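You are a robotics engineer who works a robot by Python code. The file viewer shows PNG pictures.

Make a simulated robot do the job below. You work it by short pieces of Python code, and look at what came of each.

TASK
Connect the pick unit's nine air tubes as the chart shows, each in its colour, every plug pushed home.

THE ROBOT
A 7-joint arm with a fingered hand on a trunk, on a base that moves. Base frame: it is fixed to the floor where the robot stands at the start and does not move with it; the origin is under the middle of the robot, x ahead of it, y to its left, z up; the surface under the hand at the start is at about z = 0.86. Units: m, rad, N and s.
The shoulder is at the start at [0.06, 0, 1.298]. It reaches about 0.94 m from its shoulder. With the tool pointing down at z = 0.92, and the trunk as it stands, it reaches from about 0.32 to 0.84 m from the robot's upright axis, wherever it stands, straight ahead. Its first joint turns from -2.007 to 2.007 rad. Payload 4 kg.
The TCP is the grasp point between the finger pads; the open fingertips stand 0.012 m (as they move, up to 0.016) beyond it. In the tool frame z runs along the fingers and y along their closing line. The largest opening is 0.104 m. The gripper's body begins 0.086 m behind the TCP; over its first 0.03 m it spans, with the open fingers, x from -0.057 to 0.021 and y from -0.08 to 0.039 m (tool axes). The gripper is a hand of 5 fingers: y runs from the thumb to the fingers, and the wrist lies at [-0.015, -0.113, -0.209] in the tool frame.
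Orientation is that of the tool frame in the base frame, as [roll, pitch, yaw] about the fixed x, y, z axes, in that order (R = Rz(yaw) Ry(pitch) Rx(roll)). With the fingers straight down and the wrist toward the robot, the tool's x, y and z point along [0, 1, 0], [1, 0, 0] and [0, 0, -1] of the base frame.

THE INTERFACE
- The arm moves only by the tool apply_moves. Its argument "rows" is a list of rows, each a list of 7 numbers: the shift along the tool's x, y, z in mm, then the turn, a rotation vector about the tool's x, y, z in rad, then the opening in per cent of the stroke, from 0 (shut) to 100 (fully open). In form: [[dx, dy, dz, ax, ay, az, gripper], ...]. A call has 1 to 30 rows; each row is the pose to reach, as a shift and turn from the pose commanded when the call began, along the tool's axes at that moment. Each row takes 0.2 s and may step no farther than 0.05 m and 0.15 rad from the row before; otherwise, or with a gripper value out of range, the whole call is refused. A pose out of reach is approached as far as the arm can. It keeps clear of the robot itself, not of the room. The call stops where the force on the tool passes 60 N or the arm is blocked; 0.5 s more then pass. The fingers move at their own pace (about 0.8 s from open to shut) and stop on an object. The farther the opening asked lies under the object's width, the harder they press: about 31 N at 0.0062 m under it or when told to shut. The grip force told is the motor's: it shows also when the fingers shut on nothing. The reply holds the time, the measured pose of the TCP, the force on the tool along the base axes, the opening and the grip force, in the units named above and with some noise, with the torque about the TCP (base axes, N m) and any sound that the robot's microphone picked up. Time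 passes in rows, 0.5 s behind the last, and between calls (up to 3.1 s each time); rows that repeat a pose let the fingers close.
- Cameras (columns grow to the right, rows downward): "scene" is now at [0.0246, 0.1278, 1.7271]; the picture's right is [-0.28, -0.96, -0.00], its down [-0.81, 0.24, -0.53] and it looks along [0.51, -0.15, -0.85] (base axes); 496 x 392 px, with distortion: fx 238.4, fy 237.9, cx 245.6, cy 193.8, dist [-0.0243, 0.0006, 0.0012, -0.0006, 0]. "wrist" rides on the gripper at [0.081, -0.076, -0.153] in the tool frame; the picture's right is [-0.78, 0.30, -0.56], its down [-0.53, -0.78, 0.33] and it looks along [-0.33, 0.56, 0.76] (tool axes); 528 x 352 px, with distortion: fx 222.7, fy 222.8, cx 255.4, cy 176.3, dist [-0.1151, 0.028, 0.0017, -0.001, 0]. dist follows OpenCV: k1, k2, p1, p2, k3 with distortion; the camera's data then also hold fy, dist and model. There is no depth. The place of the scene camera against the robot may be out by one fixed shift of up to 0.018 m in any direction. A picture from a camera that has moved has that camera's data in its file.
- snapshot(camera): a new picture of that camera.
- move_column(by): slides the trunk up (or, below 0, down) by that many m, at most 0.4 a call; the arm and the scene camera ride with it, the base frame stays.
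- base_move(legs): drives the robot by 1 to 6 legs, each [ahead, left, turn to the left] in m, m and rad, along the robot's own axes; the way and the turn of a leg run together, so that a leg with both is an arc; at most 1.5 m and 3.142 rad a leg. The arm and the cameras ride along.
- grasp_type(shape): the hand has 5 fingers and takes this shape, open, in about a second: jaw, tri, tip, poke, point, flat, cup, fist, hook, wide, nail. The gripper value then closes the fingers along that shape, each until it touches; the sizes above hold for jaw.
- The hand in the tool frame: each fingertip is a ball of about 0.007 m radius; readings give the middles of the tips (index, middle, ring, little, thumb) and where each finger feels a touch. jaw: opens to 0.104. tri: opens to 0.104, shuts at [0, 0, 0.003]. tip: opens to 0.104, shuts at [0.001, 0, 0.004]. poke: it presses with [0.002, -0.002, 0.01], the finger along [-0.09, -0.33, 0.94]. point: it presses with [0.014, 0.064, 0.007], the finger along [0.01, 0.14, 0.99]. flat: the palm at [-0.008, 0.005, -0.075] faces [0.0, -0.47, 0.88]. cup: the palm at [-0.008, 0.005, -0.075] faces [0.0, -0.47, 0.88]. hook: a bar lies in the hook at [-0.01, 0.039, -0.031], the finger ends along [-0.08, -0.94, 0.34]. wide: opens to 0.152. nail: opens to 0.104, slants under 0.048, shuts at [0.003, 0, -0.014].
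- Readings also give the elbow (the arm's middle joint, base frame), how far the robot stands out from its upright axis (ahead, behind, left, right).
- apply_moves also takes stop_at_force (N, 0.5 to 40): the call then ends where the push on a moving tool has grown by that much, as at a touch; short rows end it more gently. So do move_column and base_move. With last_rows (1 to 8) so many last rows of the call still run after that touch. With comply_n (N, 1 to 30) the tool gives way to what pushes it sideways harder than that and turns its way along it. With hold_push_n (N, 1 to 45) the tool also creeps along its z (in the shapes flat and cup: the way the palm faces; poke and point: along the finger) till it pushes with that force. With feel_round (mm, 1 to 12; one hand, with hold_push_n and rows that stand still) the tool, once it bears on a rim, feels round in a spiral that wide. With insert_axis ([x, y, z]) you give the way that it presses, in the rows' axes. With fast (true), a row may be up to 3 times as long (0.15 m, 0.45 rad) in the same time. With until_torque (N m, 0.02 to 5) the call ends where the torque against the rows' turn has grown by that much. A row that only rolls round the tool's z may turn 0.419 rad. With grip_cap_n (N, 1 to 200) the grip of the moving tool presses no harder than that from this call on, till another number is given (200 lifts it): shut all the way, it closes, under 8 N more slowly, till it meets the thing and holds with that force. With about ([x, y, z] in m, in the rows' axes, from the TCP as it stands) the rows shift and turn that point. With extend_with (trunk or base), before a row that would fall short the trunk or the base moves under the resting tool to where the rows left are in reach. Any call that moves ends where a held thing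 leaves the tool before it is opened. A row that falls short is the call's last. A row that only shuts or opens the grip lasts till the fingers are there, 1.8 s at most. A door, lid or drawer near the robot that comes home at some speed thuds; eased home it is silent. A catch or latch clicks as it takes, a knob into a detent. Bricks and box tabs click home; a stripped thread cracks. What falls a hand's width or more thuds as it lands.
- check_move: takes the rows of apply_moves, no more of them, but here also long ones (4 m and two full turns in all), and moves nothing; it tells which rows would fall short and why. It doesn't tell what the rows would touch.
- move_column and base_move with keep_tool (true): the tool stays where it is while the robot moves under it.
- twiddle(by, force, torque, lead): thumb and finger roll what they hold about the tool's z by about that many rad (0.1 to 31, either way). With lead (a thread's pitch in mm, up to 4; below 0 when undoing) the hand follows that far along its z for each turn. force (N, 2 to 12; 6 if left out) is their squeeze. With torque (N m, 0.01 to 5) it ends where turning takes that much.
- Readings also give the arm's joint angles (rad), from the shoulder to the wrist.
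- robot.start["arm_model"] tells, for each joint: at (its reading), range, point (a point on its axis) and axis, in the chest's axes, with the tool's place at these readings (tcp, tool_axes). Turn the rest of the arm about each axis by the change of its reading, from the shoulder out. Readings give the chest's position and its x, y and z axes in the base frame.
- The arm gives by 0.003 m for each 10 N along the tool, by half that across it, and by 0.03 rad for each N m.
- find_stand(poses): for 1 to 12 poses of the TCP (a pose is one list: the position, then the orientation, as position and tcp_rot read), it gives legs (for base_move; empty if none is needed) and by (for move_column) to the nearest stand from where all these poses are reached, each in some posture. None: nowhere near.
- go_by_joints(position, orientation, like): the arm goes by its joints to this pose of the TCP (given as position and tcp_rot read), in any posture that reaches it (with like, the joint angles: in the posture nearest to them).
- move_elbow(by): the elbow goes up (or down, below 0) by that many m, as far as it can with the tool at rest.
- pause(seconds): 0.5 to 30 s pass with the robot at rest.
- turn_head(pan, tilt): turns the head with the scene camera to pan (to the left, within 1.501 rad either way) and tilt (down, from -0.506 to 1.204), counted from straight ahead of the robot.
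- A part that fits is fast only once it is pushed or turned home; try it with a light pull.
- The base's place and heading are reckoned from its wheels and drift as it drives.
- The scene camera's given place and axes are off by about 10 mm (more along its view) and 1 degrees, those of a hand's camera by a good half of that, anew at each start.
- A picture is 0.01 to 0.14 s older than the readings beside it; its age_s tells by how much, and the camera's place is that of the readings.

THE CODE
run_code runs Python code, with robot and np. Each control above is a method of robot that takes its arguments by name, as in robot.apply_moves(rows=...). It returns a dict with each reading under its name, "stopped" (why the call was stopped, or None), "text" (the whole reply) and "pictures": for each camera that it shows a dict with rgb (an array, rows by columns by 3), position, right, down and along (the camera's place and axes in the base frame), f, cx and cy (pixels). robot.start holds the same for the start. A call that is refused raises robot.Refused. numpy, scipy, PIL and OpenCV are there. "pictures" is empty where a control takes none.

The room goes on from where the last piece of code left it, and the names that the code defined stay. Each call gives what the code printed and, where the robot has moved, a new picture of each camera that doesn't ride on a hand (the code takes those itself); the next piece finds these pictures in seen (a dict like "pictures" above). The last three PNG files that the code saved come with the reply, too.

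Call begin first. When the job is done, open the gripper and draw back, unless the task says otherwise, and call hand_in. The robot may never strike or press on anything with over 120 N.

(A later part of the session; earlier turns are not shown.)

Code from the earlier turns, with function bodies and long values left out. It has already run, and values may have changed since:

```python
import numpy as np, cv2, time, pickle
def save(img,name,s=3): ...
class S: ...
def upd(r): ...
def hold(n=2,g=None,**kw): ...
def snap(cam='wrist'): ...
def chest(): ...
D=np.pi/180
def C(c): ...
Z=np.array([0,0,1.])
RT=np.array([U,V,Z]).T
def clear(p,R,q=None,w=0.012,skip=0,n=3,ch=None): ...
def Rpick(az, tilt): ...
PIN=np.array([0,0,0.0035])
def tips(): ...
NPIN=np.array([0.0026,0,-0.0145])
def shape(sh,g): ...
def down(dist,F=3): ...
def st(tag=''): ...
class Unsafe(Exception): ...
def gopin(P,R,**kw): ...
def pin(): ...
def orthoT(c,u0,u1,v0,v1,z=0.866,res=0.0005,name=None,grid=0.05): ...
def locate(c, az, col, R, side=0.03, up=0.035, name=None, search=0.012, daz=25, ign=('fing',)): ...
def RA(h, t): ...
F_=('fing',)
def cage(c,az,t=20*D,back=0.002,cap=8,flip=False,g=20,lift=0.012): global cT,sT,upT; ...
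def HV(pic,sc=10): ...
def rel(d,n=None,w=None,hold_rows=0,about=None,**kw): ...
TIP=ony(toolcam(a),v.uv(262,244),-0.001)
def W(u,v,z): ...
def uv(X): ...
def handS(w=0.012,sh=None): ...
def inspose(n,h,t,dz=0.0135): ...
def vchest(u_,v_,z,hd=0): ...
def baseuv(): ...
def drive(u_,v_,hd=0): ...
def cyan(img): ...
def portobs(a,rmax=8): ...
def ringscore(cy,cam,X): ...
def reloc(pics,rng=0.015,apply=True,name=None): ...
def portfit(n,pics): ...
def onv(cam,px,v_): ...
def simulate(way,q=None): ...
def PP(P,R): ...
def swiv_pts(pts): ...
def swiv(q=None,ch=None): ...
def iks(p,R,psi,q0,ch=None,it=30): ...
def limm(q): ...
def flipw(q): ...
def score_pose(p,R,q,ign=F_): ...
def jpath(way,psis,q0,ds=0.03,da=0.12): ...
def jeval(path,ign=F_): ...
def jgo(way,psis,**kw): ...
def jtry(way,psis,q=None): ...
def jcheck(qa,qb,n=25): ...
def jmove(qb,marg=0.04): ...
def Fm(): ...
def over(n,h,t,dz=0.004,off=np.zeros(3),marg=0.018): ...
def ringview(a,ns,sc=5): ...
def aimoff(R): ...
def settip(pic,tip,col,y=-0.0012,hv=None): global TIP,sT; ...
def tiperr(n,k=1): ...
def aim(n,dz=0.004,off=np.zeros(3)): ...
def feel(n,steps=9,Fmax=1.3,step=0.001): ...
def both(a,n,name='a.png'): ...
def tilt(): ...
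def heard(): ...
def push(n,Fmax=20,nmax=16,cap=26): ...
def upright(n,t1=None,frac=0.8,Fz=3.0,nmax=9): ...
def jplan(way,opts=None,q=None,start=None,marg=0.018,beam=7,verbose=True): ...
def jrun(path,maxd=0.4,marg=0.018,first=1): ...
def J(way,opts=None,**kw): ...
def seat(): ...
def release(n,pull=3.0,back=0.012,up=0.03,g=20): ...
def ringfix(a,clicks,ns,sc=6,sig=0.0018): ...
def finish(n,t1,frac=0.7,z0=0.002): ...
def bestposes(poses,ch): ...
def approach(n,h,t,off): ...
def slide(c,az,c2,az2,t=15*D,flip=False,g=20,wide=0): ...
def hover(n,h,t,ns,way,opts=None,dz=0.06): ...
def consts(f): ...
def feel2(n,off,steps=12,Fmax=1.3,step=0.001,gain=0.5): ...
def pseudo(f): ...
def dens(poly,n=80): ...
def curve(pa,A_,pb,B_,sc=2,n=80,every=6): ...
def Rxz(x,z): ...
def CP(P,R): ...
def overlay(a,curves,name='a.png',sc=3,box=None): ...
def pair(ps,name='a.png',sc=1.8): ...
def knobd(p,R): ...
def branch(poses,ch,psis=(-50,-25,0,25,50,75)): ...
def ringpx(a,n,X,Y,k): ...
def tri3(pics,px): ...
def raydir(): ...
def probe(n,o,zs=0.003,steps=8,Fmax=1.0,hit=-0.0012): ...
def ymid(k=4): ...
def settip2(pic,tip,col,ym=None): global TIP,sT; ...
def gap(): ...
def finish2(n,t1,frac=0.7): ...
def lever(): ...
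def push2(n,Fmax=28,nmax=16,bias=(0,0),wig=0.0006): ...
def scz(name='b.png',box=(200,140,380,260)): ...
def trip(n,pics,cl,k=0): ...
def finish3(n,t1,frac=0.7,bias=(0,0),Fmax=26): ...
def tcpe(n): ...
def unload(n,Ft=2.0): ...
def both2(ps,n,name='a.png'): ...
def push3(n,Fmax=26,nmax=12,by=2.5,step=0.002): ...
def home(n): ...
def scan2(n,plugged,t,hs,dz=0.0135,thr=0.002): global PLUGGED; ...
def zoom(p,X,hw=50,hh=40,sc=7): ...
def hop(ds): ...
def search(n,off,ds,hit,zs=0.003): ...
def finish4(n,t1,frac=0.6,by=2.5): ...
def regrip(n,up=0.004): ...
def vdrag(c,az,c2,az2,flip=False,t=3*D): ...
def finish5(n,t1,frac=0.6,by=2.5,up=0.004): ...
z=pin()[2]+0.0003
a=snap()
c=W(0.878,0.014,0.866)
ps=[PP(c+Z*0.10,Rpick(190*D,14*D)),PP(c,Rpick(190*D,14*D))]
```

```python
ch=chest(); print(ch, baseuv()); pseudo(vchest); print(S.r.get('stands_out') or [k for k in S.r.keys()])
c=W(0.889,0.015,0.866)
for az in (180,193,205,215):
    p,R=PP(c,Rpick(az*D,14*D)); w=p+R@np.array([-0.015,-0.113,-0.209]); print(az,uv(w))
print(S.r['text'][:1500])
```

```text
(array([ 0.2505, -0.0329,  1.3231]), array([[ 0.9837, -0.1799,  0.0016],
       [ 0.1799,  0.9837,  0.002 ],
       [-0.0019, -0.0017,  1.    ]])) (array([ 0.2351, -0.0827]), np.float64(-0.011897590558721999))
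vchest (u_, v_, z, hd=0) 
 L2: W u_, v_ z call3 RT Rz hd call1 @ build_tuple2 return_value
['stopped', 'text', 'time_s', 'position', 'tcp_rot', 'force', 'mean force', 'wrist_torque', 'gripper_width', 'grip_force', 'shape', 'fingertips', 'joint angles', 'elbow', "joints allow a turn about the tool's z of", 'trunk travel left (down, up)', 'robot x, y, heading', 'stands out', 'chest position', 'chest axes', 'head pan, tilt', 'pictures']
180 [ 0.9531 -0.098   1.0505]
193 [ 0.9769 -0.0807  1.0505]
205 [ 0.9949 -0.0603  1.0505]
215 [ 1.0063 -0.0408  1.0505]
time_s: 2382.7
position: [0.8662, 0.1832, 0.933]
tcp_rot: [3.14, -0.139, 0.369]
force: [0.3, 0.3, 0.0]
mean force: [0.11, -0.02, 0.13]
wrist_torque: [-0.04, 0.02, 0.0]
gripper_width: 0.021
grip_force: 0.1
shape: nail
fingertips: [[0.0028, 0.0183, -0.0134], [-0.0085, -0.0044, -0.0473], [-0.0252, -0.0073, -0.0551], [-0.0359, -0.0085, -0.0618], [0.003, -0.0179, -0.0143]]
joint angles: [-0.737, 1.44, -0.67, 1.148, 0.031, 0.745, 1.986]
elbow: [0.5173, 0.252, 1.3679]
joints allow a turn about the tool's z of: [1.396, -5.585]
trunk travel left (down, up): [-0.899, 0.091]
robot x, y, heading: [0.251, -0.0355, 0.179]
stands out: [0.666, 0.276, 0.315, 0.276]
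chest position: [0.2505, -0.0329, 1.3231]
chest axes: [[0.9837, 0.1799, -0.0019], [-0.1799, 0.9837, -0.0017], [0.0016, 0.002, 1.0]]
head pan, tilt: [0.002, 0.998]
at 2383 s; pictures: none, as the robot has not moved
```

```python
c=W(0.867,-0.008,0.866)
ps=[PP(c,Rpick(az*D,14*D)) for az in (325,335,350)]
ps+=[PP(W(0.82,0.08,1.16),Rpick(320*D,14*D)),PP(W(0.76,0.10,1.18),Rpick(270*D,14*D)),PP(W(0.74,0.10,1.18),Rpick(215*D,0*D)),PP(W(0.73,0.08,1.18),RA(22*D,45*D))]
branch(ps,chest(),psis=(-80,-60,-40,-20,0,25))
for p,R in ps: print(clear(p,R,n=3))
print(robot.start['arm_model'])
```

```text
-80:0.48/0.48(-2.3,-1.4,-0.6) -60:0.24/0.43(-2.6,-1.4,-0.6) -40:-0.11/0.34(-3.0,-1.3,-0.5) -20:-0.09/0.25(3.0,-1.3,-0.4) 0:0.27/0.16(2.6,-1.4,-0.3) 25:0.48/0.08(2.2,-1.5,-0.2)
  -80:0.57/0.67(-2.3,-1.3,-0.8) -60:0.20/0.58(-2.7,-1.2,-0.7) -40:-0.17/0.45(-3.0,-1.2,-0.6) -20:-0.01/0.32(2.9,-1.2,-0.5) 0:0.36/0.21(2.5,-1.2,-0.3) 25:0.67/0.11(2.1,-1.3,-0.2)
  -80:0.57/0.81(-2.3,-1.0,-1.1) -60:0.17/0.79(-2.7,-0.9,-0.9) -40:-0.26/0.60(-3.1,-0.9,-0.7) -20:0.13/0.40(2.7,-0.9,-0.5) 0:0.54/0.25(2.3,-1.0,-0.4) 25:0.83/0.14(1.9,-1.2,-0.3)
  -80:0.23/0.23(-2.4,-1.8,-0.8) -60:0.19/0.32(-2.7,-1.7,-0.7) -40:-0.10/0.37(-3.0,-1.6,-0.5) -20:-0.15/0.25(3.0,-1.6,-0.4) 0:0.14/0.09(2.7,-1.7,-0.2) 25:0.22/-0.07(2.4,-1.8,-0.1)
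  -80:-0.18/-0.18(-2.0,-2.2,-0.0) -60:-0.06/-0.09(-2.3,-2.1,0.1) -40:0.04/0.04(-2.6,-2.0,0.2) -20:0.05/0.11(-2.8,-1.9,0.3) 0:-0.22/0.14(-3.1,-1.9,0.5) 25:-0.00/0.12(2.9,-1.9,0.7)
  -80:-0.10/-0.10(-1.5,-2.1,0.5) -60:0.13/0.13(-1.7,-1.9,0.5) -40:0.34/0.34(-2.0,-1.7,0.6) -20:0.53/0.53(-2.2,-1.5,0.7) 0:0.32/0.68(-2.5,-1.3,0.9) 25:-0.10/0.79(-3.0,-1.2,1.2)
  -80:0.02/-0.10(-0.9,-2.0,0.0) -60:0.27/-0.00(-1.1,-1.7,-0.1) -40:0.55/0.11(-1.3,-1.5,-0.2) -20:0.60/0.17(-1.4,-1.2,-0.3) 0:0.60/0.19(-1.6,-0.9,-0.3) 25:0.60/0.07(-1.9,-0.5,-0.2)
[(-0.0023, 'plate', 'h28'), (-0.0017, 'table', 'h11'), (0.0162, 'reg', 'h44')]
[(-0.0023, 'plate', 'h28'), (-0.0017, 'table', 'h11'), (0.0118, 'knob', 'h45')]
[(-0.0023, 'plate', 'h28'), (-0.0017, 'table', 'h11'), (0.0011, 'knob', 'h54')]
[(0.0985, 'wall', 'h58'), (0.1929, 'plugAIR', 'h11'), (0.1962, 'knob', 'h0')]
[(0.105, 'wall', 'h57'), (0.206, 'plugAIR', 'h11'), (0.2153, 'knob', 'h11')]
[(0.1596, 'wall', 'h57'), (0.2107, 'plugAIR', 'h0'), (0.2118, 'chart', 'h6')]
[(0.1785, 'chart', 'h10'), (0.2157, 'plugAIR', 'h0'), (0.2182, 'knob', 'h11')]
{'at': [1.00583, 0.31765, 0.02112, 2.05931, -2.13873, -0.62797, 1.35734], 'range': [[-1.95477, 1.95477], [-0.31416, 2.70526], [-2.56563, 2.56563], [0.03491, 2.6529], [-2.86234, 2.86234], [-2.00713, 2.00713], [-3.00197, 3.00197]], 'point': [[0.0592, 0.0003, -0.0998], [0.0591, 0.0004, 0.0002], [0.0766, -0.0273, 0.0999], [0.1174, -0.0919, 0.3327], [0.1608, -0.1562, 0.2519], [0.2528, -0.293, 0.0803], [0.2949, -0.2931, 0.0244]], 'axis': [[0.0007, -0.0003, -1.0], [0.8446, 0.5354, 0.0004], [0.1666, -0.2635, 0.9502], [0.8336, 0.5523, 0.007], [0.3869, -0.5747, -0.7211], [-0.7807, 0.212, -0.5878], [0.6014, -0.0007, -0.799]], 'slides': [False, False, False, False, False, False, False], 'tcp': [0.3662, -0.2782, -0.129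], 'tool_axes': [[0.0006, 1.0, -0.0004], [1.0, -0.0006, -0.0005], [-0.0005, -0.0004, -1.0]]}
at 2383 s; pictures: none, as the robot has not moved
```

```python
slide(W(0.889,0.015,0.866),193*D,W(0.866,-0.013,0.866),335*D,t=8*D,flip=True,g=16)
rel(Z*0.02,n=2); hold(2)
a=snap(); save(a['rgb'],'a.png',2); orthoT(C(a),0.80,1.02,-0.12,0.12,res=0.0003,name='b.png',grid=0.02); print(S.q,swiv()/D)
```

```text
down: z 0.8721 stopped [None, None, None, None, [-0.0065, -0.0181, 0.0118]]
slide uv [0.8876 0.015  0.8731] F [0.02, 0.02, 0.23] w 0.0093 gf 3.8 touch [[0.0, 0.005, 0.0066], None, None, None, [-0.0006, -0.007, 0.0062]] stop None
slid uv [ 0.8695 -0.0121  0.8732] F [0.0, 0.2, 2.5] w 0.0084 gf 4.0 touch [[0.0011, 0.0063, 0.0059], None, None, None, [0.0001, -0.0058, 0.0055]] stop None
[-0.295  1.454 -0.731  1.117 -1.48  -1.232  1.141] -43.97637195866846
at 2409 s; pictures: scene, a.png, b.png
```

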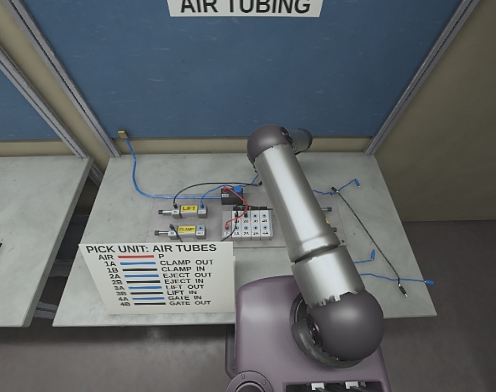

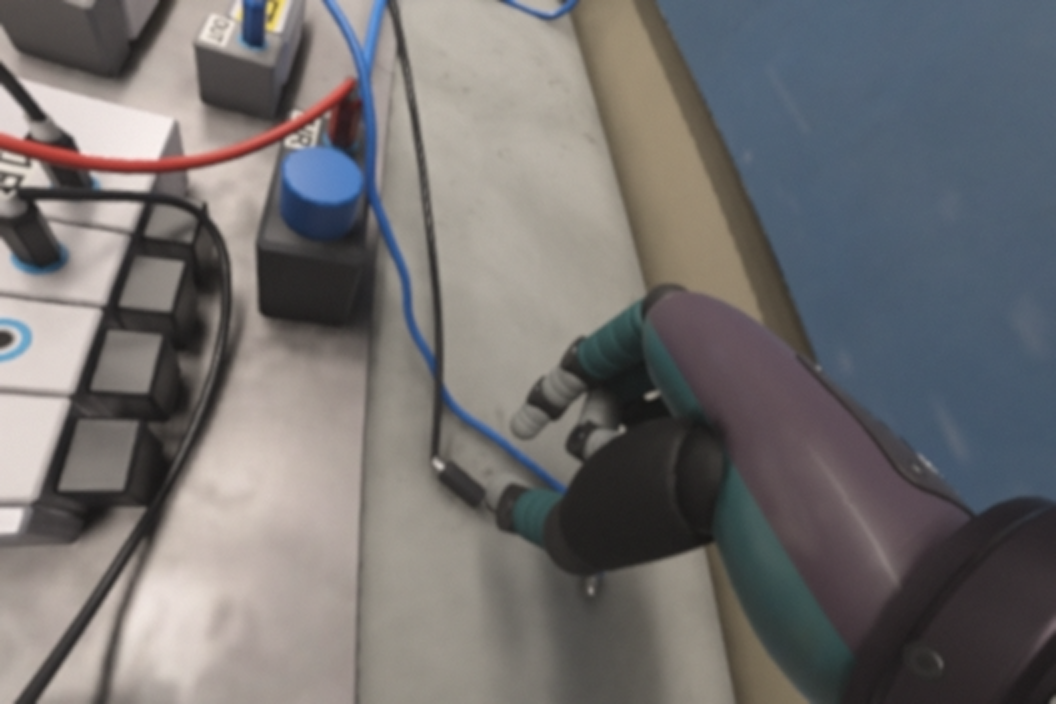

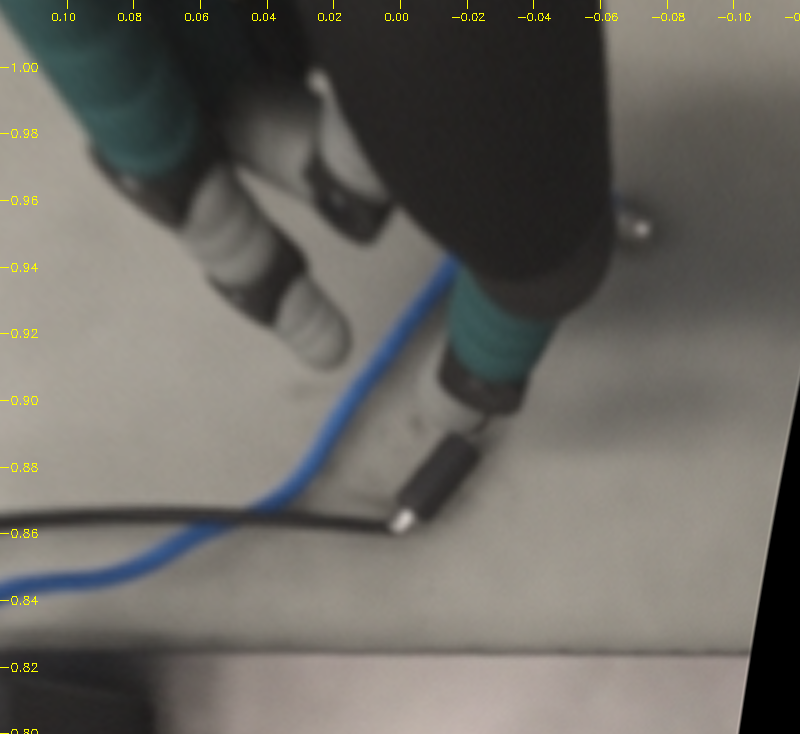

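```python
R=Rpick(145*D,8*D)
c0=W(0.899,0.016,0.866)
gopin(c0+Z*0.035,R,ign=F_); gopin(c0+Z*0.017,R,ign=F_); down(0.018,2.5)
z=pin()[2]+0.0002
gopin(W(0.935,0.058,z),Rpick(140*D,8*D),ign=F_,ds=0.007,chunk=30); st()
rel(RT@np.array([-0.004,-0.004,0]),n=1)
rel(Z*0.02,n=3); rel(Z*0.04,n=3)
gopin(W(0.93,-0.02,0.96),Rpick(130*D,8*D),ign=F_); hold(2)
a=snap(); save(a['rgb'],'a.png',2); orthoT(C(a),0.80,1.02,-0.12,0.12,res=0.0003,name='b.png',grid=0.02); print(S.q,swiv()/D)
```

```text
down: z 0.8724 stopped [[0.002, 0.0173, 0.0123], None, None, None, None]
 uv [0.9354 0.0587 0.8717] F [-0.3, -0.9, 3.3] w 0.0159 gf 0.0 touch [None, None, None, None, [-0.0059, -0.0179, 0.0109]] stop None
[-0.295  1.417 -0.726  1.094 -1.389 -0.997  1.487] -42.76837090164903
at 2421 s; pictures: scene, a.png, b.png
```

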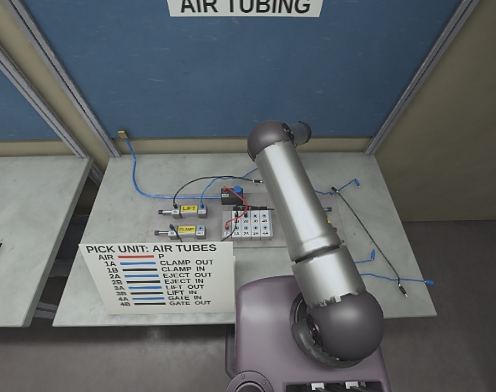

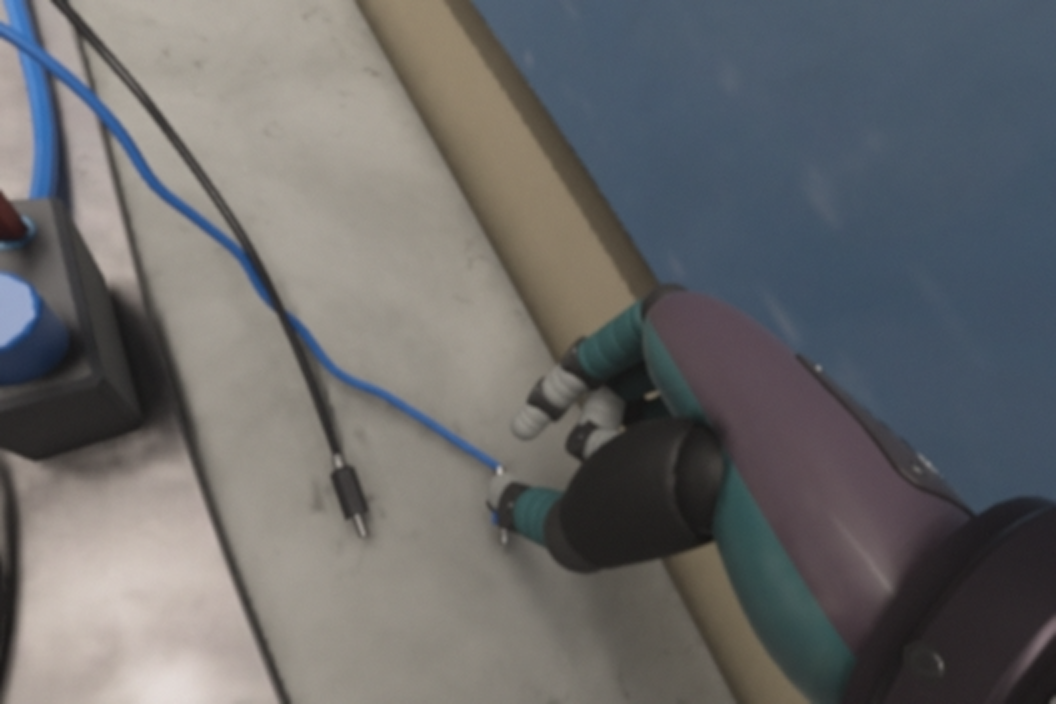

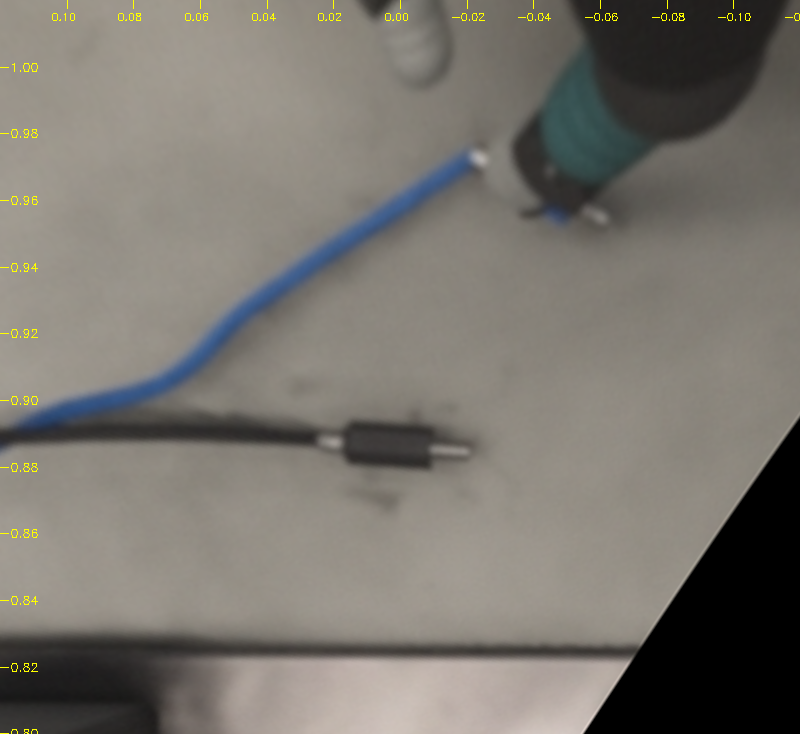

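```python
slide(W(0.887,0.003,0.866),268*D,W(0.872,-0.010,0.866),343*D,t=8*D,flip=True,g=16)
gopin(W(0.90,-0.04,0.95),Rpick(130*D,8*D),ign=F_); hold(2)
a=snap(); save(a['rgb'],'a.png',2); orthoT(C(a),0.80,1.02,-0.12,0.12,res=0.0003,name='b.png',grid=0.02); print(S.q,swiv()/D)
```

```text
down: z 0.8729 stopped None
slide uv [0.8852 0.0033 0.8733] F [-0.04, -0.11, 0.29] w 0.0102 gf 3.7 touch [[0.0013, 0.0059, 0.0063], None, None, None, [-0.0002, -0.0065, 0.0054]] stop None
slid uv [ 0.8737 -0.0108  0.8732] F [0.4, 1.0, 3.3] w 0.0097 gf 3.6 touch [[0.0013, 0.0072, 0.007], None, None, None, [-0.0017, -0.0059, 0.0051]] stop None
[-0.344  1.447 -0.824  1.22  -1.244 -1.087  1.37 ] -49.5118931135162
at 2443 s; pictures: scene, a.png, b.png
```

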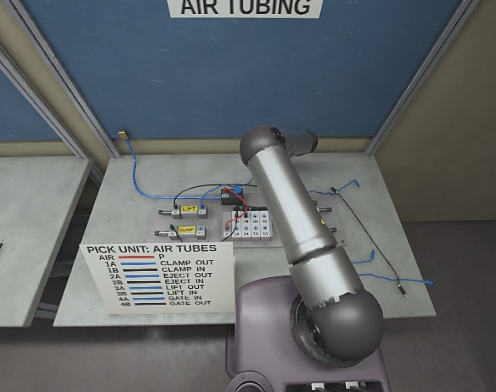

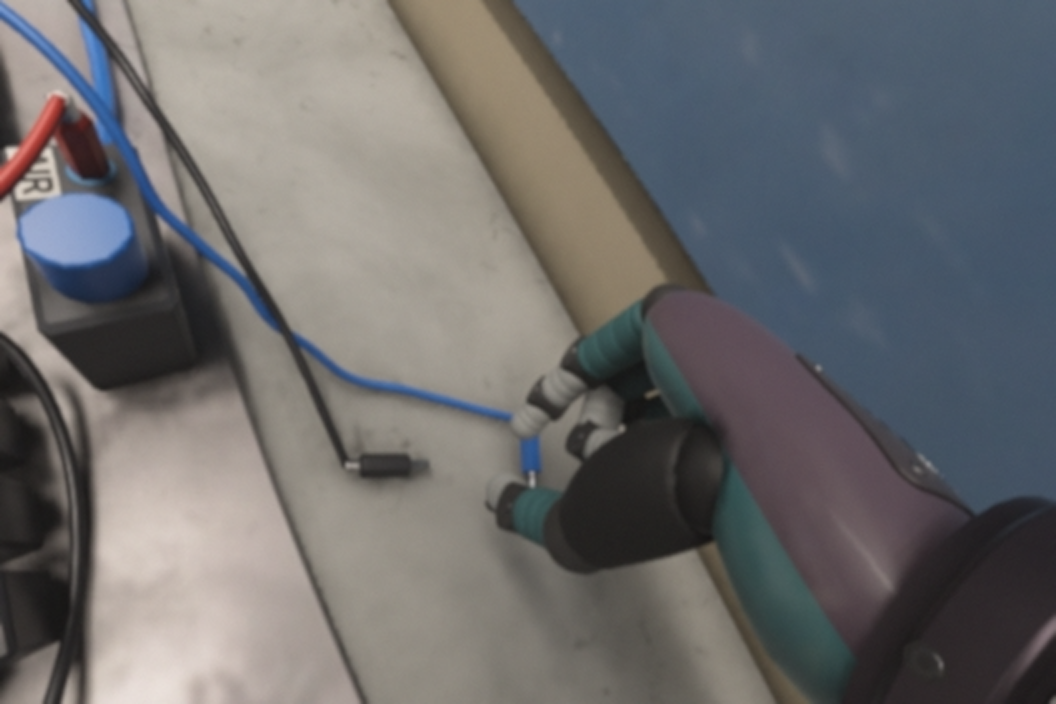

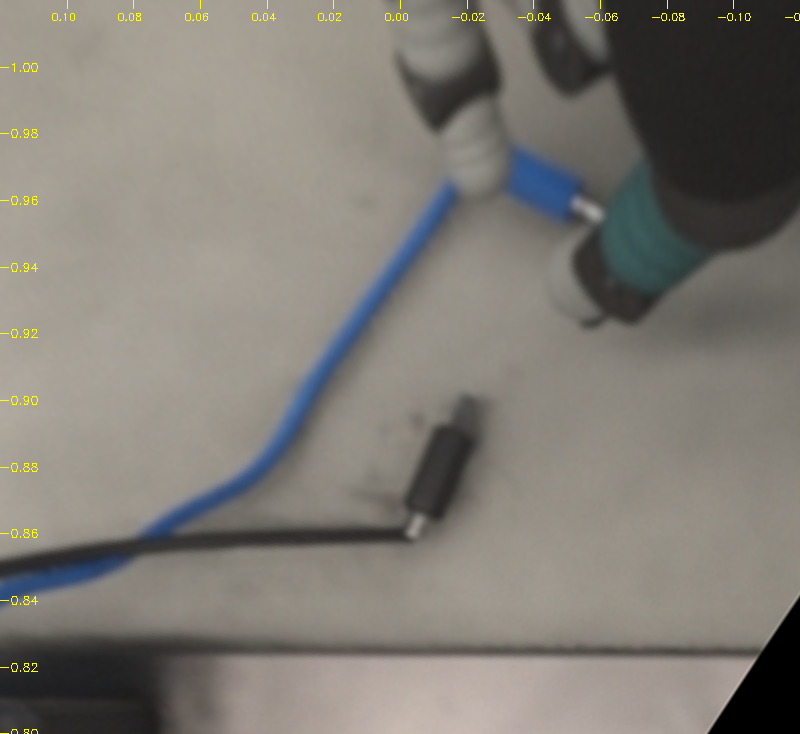

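```python
pseudo(handS)
H=handS(0.021,'nail'); print(type(H), [np.shape(h) for h in H] if isinstance(H,tuple) else np.shape(H))
Hh=np.c_[H[0],H[1]] if isinstance(H,tuple) else np.array(H)
print(np.round(Hh[:30],4)); print(NPIN,PIN)
```

```text
handS (w=0.012, sh=None) 
 L24: 
 L25: sh pop_jump_if_ S .r 'shape' [] =>sh, w 2 / 0.008 + =>y, y 0.013 - =>d 
 L26: sh 'nail' bool(==) pop_jump_if_ 0.003 y -0.014 build_list3 0.005 0.033 d 0.8 * + -0.021 build_list3 0.009 0.045 d 0.4 * + -0.041 build_list3 build_list0 (0.014, 0.032, -0.08) list_extend build_list4 =>I 0.002 y unary_negati -0.015 build_list3 0.002 -0.041 d 0.8 * - -0.022 build_list3 0.005 -0.052 d 0.4 * - -0.05 build_list3 build_list0 (0.006, -0.03, -0.09) list_extend build_list4 =>T jump_forward 
 L27: 0 y 0.004 build_list3 0.004 0.028 d 0.8 * + -0.013 build_list3 0.009 0.042 d 0.4 * + -0.035 build_list3 build_list0 (0.014, 0.032, -0.078) list_extend build_list4 =>I 0 y unary_negati 0.003 build_list3 0.002 -0.034 d 0.7 * - -0.018 build_list3 0.005 -0.042 d 0.4 * - -0.05 build_list3 build_list0 (0.006, -0.028, -0.09) list_extend build_list4 =>T 
 L28: seg I 0 [] I 1 [] 0.007 0.009 4 call5 seg I 1 [] I 2 [] 0.009 0.01 3 call5 + seg I 2 [] I 3 [] 0.01 0.011 4 call5 + =>s 
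 L29: s seg T 0 [] T 1 [] 0.008 0.0107 4 call5 seg T 1 [] T 2 [] 0.0107 0.013 3 call5 + seg T 2 [] T 3 [] 0.014 0.019 3 call5 + += =>s 
 L30: ((-0.008, 0, 0), (-0.027, -0.001, -0.006), (-0.043, -0.009, -0.016)) get_iter for_iter unpack_seque =>x, dy =>dz 
 L31: s seg x 0.025 dy + -0.03 dz + build_list3 x 0.002 dy + -0.032 dz + build_list3 0.01 0.009 3 call5 seg x 0.025 dy + -0.03 dz + build_list3 x 0.002 - 0.035 dy + -0.075 dz 2 / + build_list3 0.01 0.011 4 call5 + += =>s jump_backwar 
 L30: end_for 
 L32: (-0.04, -0.017, 0.004) get_iter for_iter =>x, s seg x 0.02 -0.085 build_list3 x -0.04 -0.125 build_list3 0.018 0.02 4 call5 += =>s jump_backwar end_for 
 L33: s seg build_list0 (-0.015, -0.06, -0.14) list_extend build_list0 (-0.014, -0.113, -0.211) list_extend 0.044 0.052 4 call5 += =>s 
 L34: s build_list0 (0.086, -0.084, -0.163, 0.023) list_extend build_list1 seg build_list0 (0.07, -0.09, -0.17) list_extend build_list0 (0.02, -0.1, -0.18) list_extend 0.018 0.018 3 call5 + += =>s 
 L35: np .array|self s call1 return_value
<class 'numpy.ndarray'> (62, 4)
[[ 0.003   0.0185 -0.014   0.007 ]
 [ 0.0037  0.0248 -0.0163  0.0077]
 [ 0.0043  0.0311 -0.0187  0.0083]
 [ 0.005   0.0374 -0.021   0.009 ]
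 [ 0.005   0.0374 -0.021   0.009 ]
 [ 0.007   0.0423 -0.031   0.0095]
 [ 0.009   0.0472 -0.041   0.01  ]
 [ 0.009   0.0472 -0.041   0.01  ]
 [ 0.0107  0.0421 -0.054   0.0103]
 [ 0.0123  0.0371 -0.067   0.0107]
 [ 0.014   0.032  -0.08    0.011 ]
 [ 0.002  -0.0185 -0.015   0.008 ]
 [ 0.002  -0.0275 -0.0173  0.0089]
 [ 0.002  -0.0364 -0.0197  0.0098]
 [ 0.002  -0.0454 -0.022   0.0107]
 [ 0.002  -0.0454 -0.022   0.0107]
 [ 0.0035 -0.0498 -0.036   0.0118]
 [ 0.005  -0.0542 -0.05    0.013 ]
 [ 0.005  -0.0542 -0.05    0.014 ]
 [ 0.0055 -0.0421 -0.07    0.0165]
 [ 0.006  -0.03   -0.09    0.019 ]
 [-0.008   0.025  -0.03    0.01  ]
 [-0.008   0.0135 -0.031   0.0095]
 [-0.008   0.002  -0.032   0.009 ]
 [-0.008   0.025  -0.03    0.01  ]
 [-0.0087  0.0283 -0.045   0.0103]
 [-0.0093  0.0317 -0.06    0.0107]
 [-0.01    0.035  -0.075   0.011 ]
 [-0.027   0.024  -0.036   0.01  ]
 [-0.027   0.0125 -0.037   0.0095]]
[ 0.0026  0.     -0.0145] [0.     0.     0.0035]
at 2443 s; pictures: none, as the robot has not moved
```

```python
R=Rpick(150*D,8*D)
c0=W(0.900,0.029,0.866)
gopin(c0+Z*0.035,R,ign=F_); gopin(c0+Z*0.017,R,ign=F_); down(0.018,2.5)
z=pin()[2]+0.0002
gopin(W(0.9155,0.049,z),R,ign=F_,ds=0.004,chunk=30); hold(5); st()
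rel(RT@np.array([-0.003,-0.003,0]),n=1)
rel(Z*0.02,n=3); rel(Z*0.04,n=3)
gopin(W(0.90,-0.04,0.95),Rpick(130*D,8*D),ign=F_); hold(2)
a=snap(); orthoT(C(a),0.80,1.02,-0.12,0.12,res=0.0003,name='b.png',grid=0.02); print(S.q,swiv()/D)
```

```text
down: z 0.8715 stopped [None, None, None, None, [-0.0062, -0.0175, 0.0106]]
 uv [0.9125 0.0472 0.8718] F [0.22, -0.14, -0.24] w 0.0172 gf 0.0 touch None stop None
[-0.333  1.44  -0.801  1.215 -1.265 -1.065  1.375] -48.06899635863965
at 2455 s; pictures: scene, b.png
```

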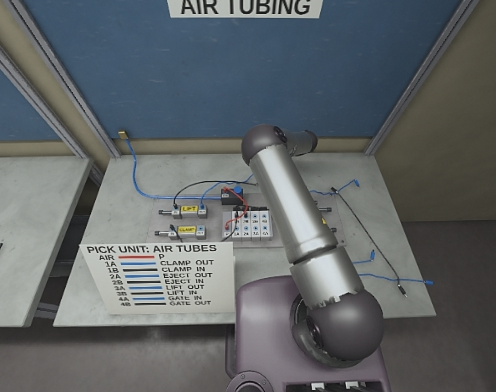

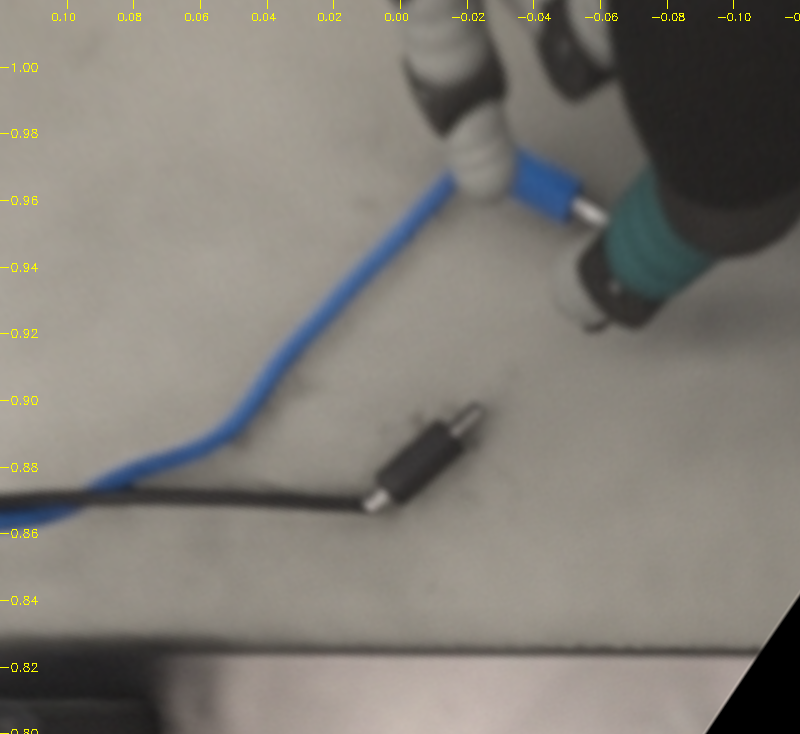

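```python
slide(W(0.881,-0.006,0.866),311*D,W(0.879,-0.008,0.866),334*D,t=8*D,flip=True,g=16)
gopin(W(0.90,-0.04,0.95),Rpick(130*D,8*D),ign=F_); hold(2)
a=snap(); orthoT(C(a),0.80,1.02,-0.12,0.12,res=0.0003,name='b.png',grid=0.02); print(S.q,swiv()/D)
pseudo(jmove); pseudo(jcheck)
```

```text
down: z 0.8722 stopped [None, None, None, None, [-0.0053, -0.017, 0.0107]]
slide uv [ 0.8813 -0.0073  0.8725] F [-0.04, 0.03, 0.58] w 0.0093 gf 4.1 touch [[-0.0007, 0.0053, 0.0059], None, None, None, [0.0003, -0.0067, 0.0067]] stop None
slid uv [ 0.8783 -0.0074  0.8728] F [-0.3, 0.3, 2.0] w 0.0097 gf 4.2 touch [[-0.0001, 0.0076, 0.006], None, None, None, [-0.0011, -0.0076, 0.0054]] stop None
[-0.333  1.429 -0.803  1.223 -1.272 -1.073  1.37 ] -47.9443315642278
jmove (qb, marg=0.04) 
 L7: 
 L8: jcheck S .q qb call2 =>w 
 L9: w 0 [] marg bool(<) pop_jump_if_ Unsafe str w call1 call1 raise_vararg 
 L10: fk qb call1 unpack_seque =>p, R =>_ upd robot .go_by_joints|self p get_iter x build_list0 get_iter for_iter =>x float x call1 list_append jump_backwar end_for =>x R2rpy R call1 get_iter x build_list0 get_iter for_iter =>x float x call1 list_append jump_backwar end_for =>x qb get_iter x build_list0 get_iter for_iter =>x float x call1 list_append jump_backwar end_for =>x ('position', 'orientation', 'like') call3 call1 =>r 
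 L11: r 'stopped' [] pop_jump_if_ np .abs|self S .q qb - call1 .max|self call0 0.35 bool(>) pop_jump_if_ Unsafe 'jmove ' r 'stopped' [] convert_valu format_simpl ' ' S .q convert_valu format_simpl ' ' qb convert_valu format_simpl build_string6 call1 raise_vararg return_const 
 LNone: 
 L10: =>x reraise 
 LNone: 
 L10: =>x reraise 
 LNone: 
 L10: =>x reraise
jcheck (qa, qb, n=25) 
 L2: 
 L3: (1,) =>w 
 L4: np .linspace|self 0 1 n call3 get_iter for_iter =>t 
 L5: qa, qb qa - t * + =>q fk q call1 unpack_seque =>p, R =>_ min w score_pose p, R q () ('ign',) call4 call2 =>w jump_backwar 
 L4: end_for 
 L6: w return_value
at 2472 s; pictures: scene, b.png
```

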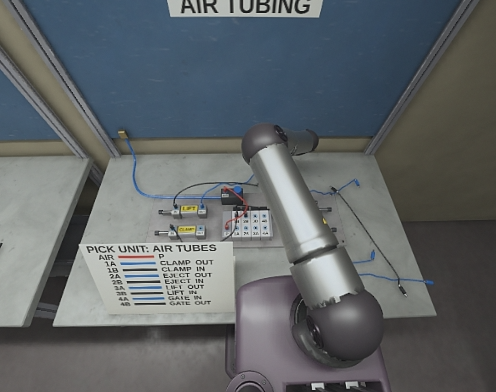

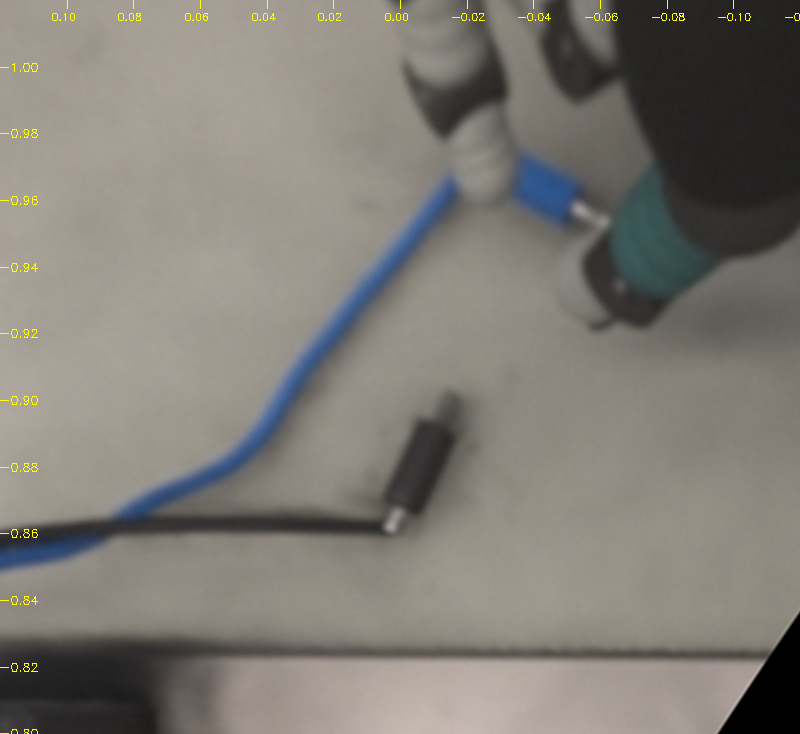

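```python
R=Rpick(148*D,8*D)
c0=W(0.905,0.032,0.866)
gopin(c0+Z*0.035,R,ign=F_); gopin(c0+Z*0.017,R,ign=F_); down(0.018,2.5)
z=pin()[2]+0.0002
gopin(W(0.905+0.0085,0.032+0.0125,z),R,ign=F_,ds=0.004,chunk=30); hold(5); st()
rel(RT@np.array([-0.003,-0.003,0]),n=1)
rel(Z*0.02,n=3); rel(Z*0.04,n=3)
gopin(W(0.90,-0.04,0.95),Rpick(130*D,8*D),ign=F_); hold(2)
a=snap(); orthoT(C(a),0.80,1.02,-0.12,0.12,res=0.0003,name='b.png',grid=0.02); print(S.q,swiv()/D)
```

```text
down: z 0.8723 stopped [None, None, None, None, [-0.0068, -0.0174, 0.0119]]
 uv [0.9132 0.0439 0.8721] F [-0.15, -0.01, 0.22] w 0.0169 gf 0.1 touch None stop None
[-0.332  1.454 -0.803  1.213 -1.255 -1.072  1.368] -48.523399801934154
at 2484 s; pictures: scene, b.png
```

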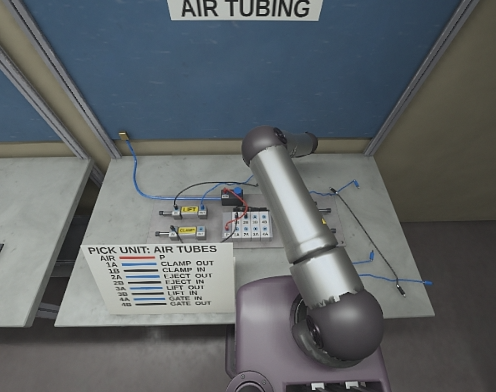

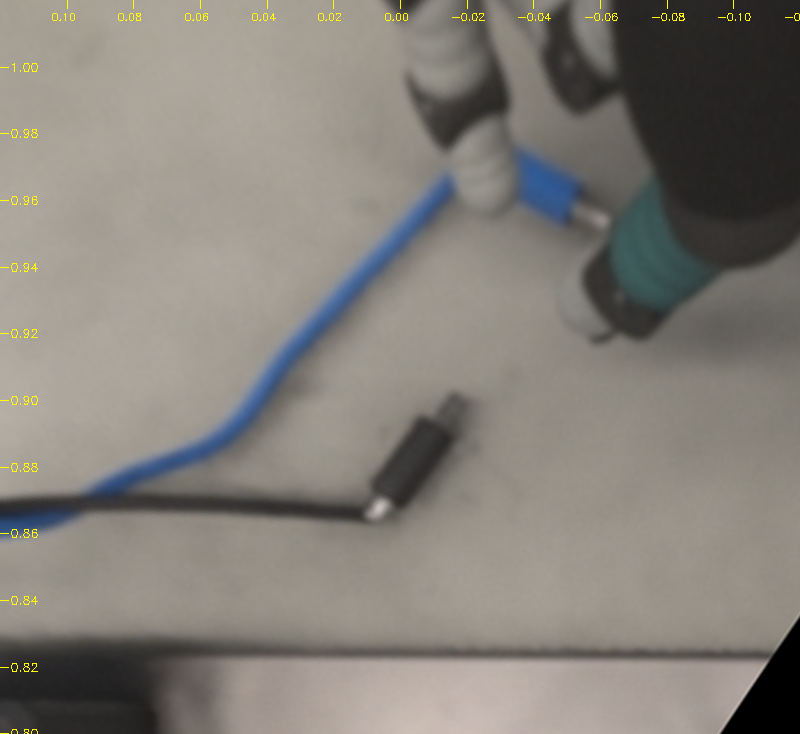

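```python
gopin(W(0.85,-0.03,1.17),Rpick(130*D,8*D),ign=F_); shape('nail',17)
r=robot.move_column(by=-0.04); upd(r); print(r['stopped'],chest()[0],uv(S.p))
c=W(0.8815,-0.003,0.866); az=325*D
p1,R1=PP(c+Z*0.19-RT@np.array([0.02,0,0]),Rpick(az,14*D))
qb,e=iks(p1,R1,-65*D,np.array([-0.5,1.4,-0.9,1.1,-2.6,-1.4,-0.6]),chest(),it=80); print(qb,e,limm(qb),jcheck(S.q,qb))
branch([PP(c,Rpick(az,14*D))],chest(),psis=(-80,-70,-60,-50))
print(clear(*PP(c,Rpick(az,14*D)),n=4,w=0.018))
```

```text
None [ 0.2498 -0.0325  1.2894] [ 0.848  -0.0295  1.1336]
[-0.7956  1.4405 -1.1458  0.9776 -2.5997 -1.4753 -0.8655] 2.051359561892385e-05 0.2626462157852152 (0.0645, 'wall', 'h58')
  -80:0.46/0.46(-2.3,-1.5,-0.7) -70:0.41/0.46(-2.5,-1.5,-0.6) -60:0.23/0.45(-2.6,-1.4,-0.6) -50:0.06/0.41(-2.8,-1.4,-0.5)
[(-0.0017, 'table', 'h11'), (0.0026, 'plate', 'h28'), (0.0243, 'reg', 'h44'), (0.0296, 'knob', 'h44')]
at 2492 s; pictures: scene
```

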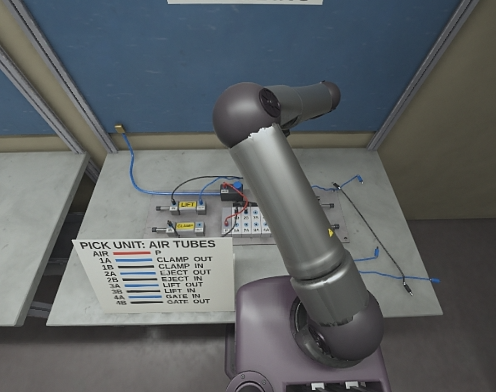

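```python
jmove(qb); print(S.q, swiv()/D, uv(S.r['elbow']))
R=Rpick(az,14*D)
J([PP(c+Z*0.08,R)],[(-65,)])
c1,az1=locate(c,323*D,'black',R,side=0.02,up=0.04,name='b.png'); print(S.q, swiv()/D, uv(S.r['elbow']))
a=snap(); save(a['rgb'],'a.png',2); orthoT(C(a),0.82,0.96,-0.08,0.08,res=0.0002,name='c.png',grid=0.02)
```

```text
[-0.801  1.44  -1.147  0.986 -2.599 -1.473 -0.871] -65.10768210680507 [0.5338 0.1635 1.3375]
plan psi [-65. -65.] clr (0.035, 'self', '', 3) lim 0.28 q1 [-0.67  1.65 -1.08  0.74 -2.56 -1.44 -0.73]
plug uv [ 0.89   -0.0053  0.866 ] az 326.8 q 0.23
[-0.721  1.724 -1.11   0.749 -2.473 -1.408 -0.693] -68.32324805510609 [0.5534 0.1433 1.2379]
at 2500 s; pictures: scene, b.png, a.png, c.png
```

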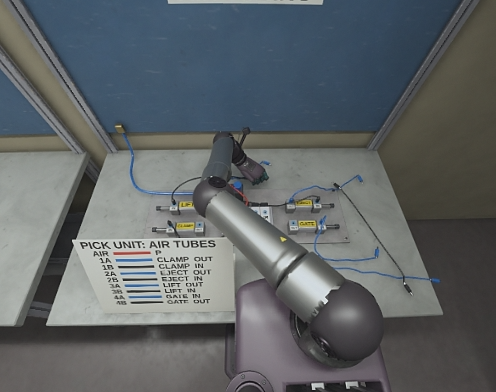

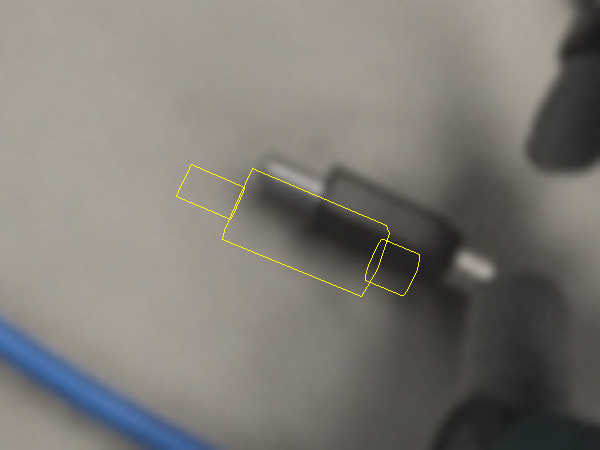

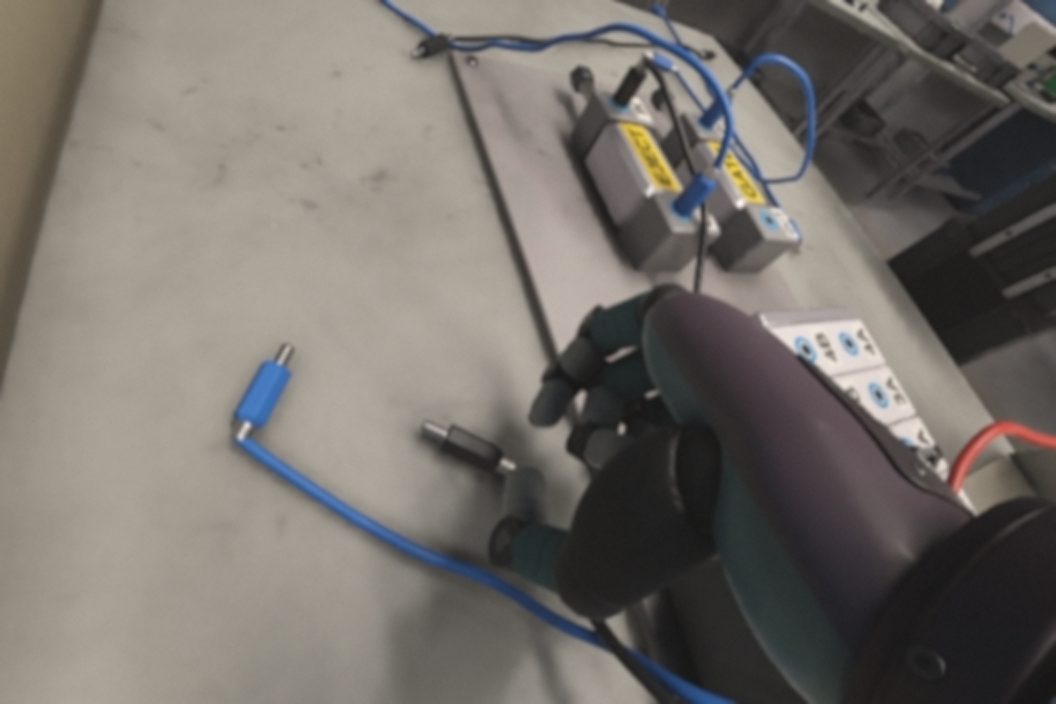

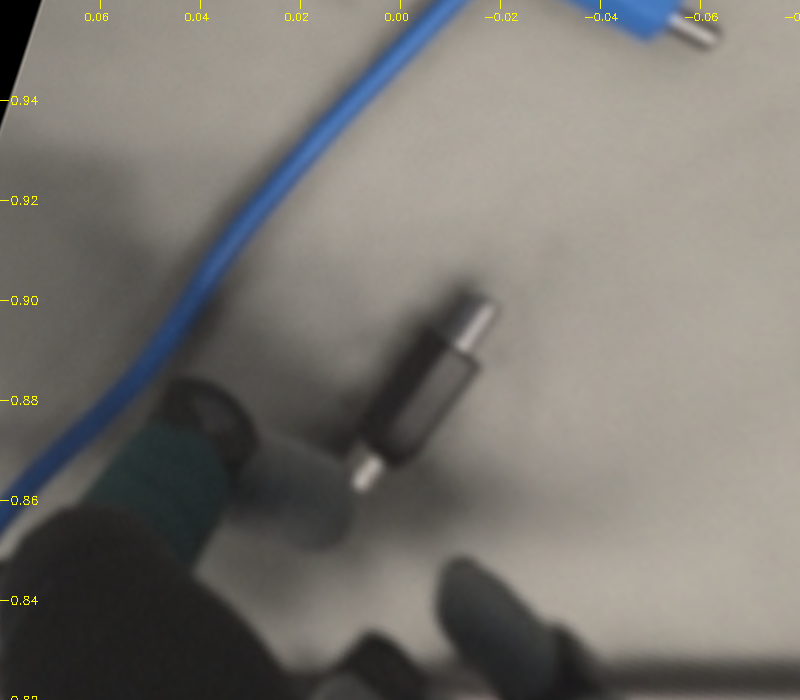

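```python
c=W(0.8797,-0.0044,0.866)
cage(c,325*D,t=14*D,back=0.003,g=17); seat(); print(tips(), uv(S.r['elbow']))
a=snap(); save(a['rgb'],'a.png',2); pseudo(HV)
```

```text
down: z 0.8546 stopped [None, None, None, None, [-0.0017, -0.0156, -0.0073]]
  pin z 0.8678945401502962 [[0.0003, 0.0159, -0.0088], None, None, None, [-0.0025, -0.0171, -0.0076]]
shut uv [ 0.8804 -0.0036  0.8529] F [-0.18, -0.23, 3.03] w 0.0091 gf 4.7 touch [[0.0016, 0.008, -0.0116], None, None, None, [0.0027, -0.0083, -0.013]] stop None
up uv [ 0.8784 -0.0036  0.8639] F [0.21, 0.0, -0.1] w 0.0085 gf 4.1 touch [[0.0027, 0.0061, -0.0113], None, None, None, [0.0026, -0.0084, -0.0118]] stop None
seated uv [ 0.8784 -0.0036  0.8639] F [-0.06, -0.12, 0.0] w 0.0074 gf 6.8 touch [[0.0034, 0.0046, -0.0123], None, None, None, [0.0018, -0.0082, -0.0127]] stop None
  tips [0.0032, 0.0102, -0.0136] [0.0035, -0.0127, -0.0156]
None [0.5688 0.1181 1.2091]
HV (pic, sc=10) 
 L6: View toolcam pic call1 np .array|self build_list0 (0.006, -0.001, -0.01) list_extend call1 38 28 sc True ('raw',) call6 return_value
at 2513 s; pictures: scene, a.png
```

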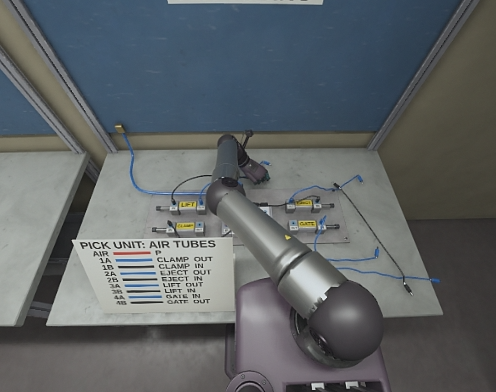

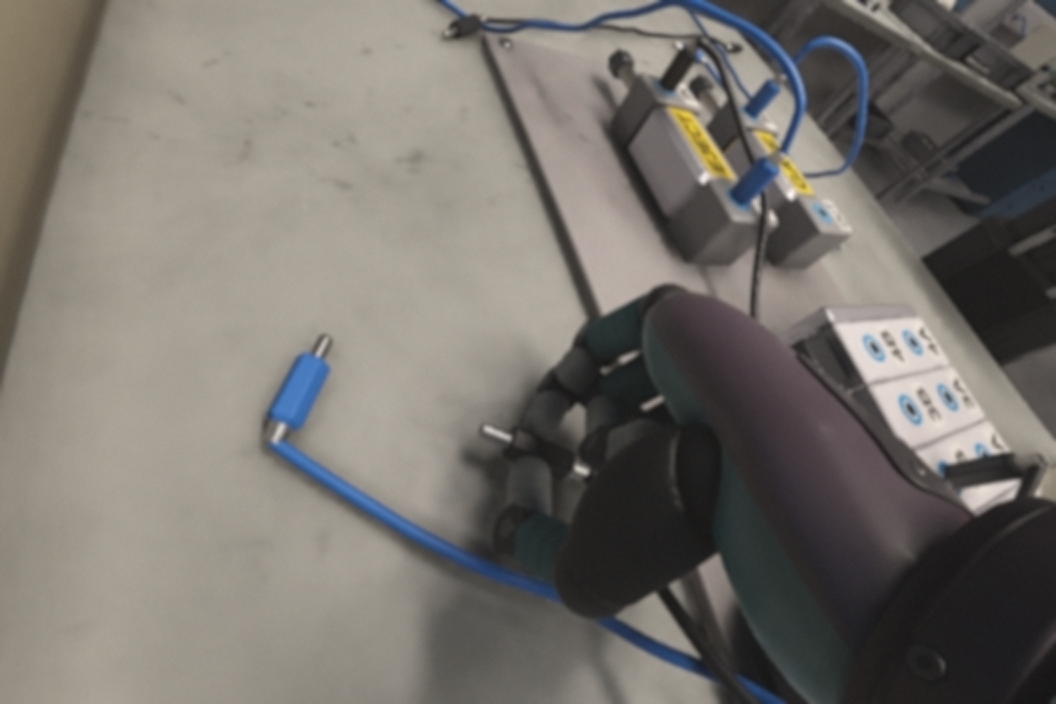

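```python
hold(1,0,grip_cap_n=22); gopin(pin()+Z*0.04,S.R,ign=F_,ds=0.012); hold(3); st(); tips()
a=snap(); v=HV(a); v.save('b.png'); pseudo(settip2); print('old TIP',TIP)
```

```text
uv [ 0.8792 -0.0039  0.9035] F [0.04, 0.31, 0.23] w 0.006 gf 10.3 touch [[0.0022, 0.0053, -0.0106], None, None, None, [0.0035, -0.0077, -0.0097]] stop None
  tips [0.0027, 0.0102, -0.0132] [0.0018, -0.0118, -0.0151]
settip2 (pic, tip, col, ym=None) 
 L2: 
 L4: ym pop_jump_if_ ymid call0 jump_forward ym =>ym 
 L5: HV pic call1 =>hv toolcam pic call1 =>tc ony tc, hv .uv tip call0 ym 0.0003 + call3 =>TIP ony tc, hv .uv col call0 ym 0.00025 - call3 =>B_ unit TIP B_ - call1 =>sT 
 L6: print 'ym' round ym 4 call2 'TIP' TIP 'theta' round np .degrees|self np .arctan2|self sT 0 [] sT 2 [] call2 call1 1 call2 'len' round np .linalg .norm|self TIP B_ - call1 4 call2 'axis z' round TIP sT TIP 0 [] 0.003 - * sT 0 [] / - 2 [] 4 call2 call10 return_const
old TIP [ 0.0304 -0.0011 -0.0059]
at 2516 s; pictures: scene, b.png
```

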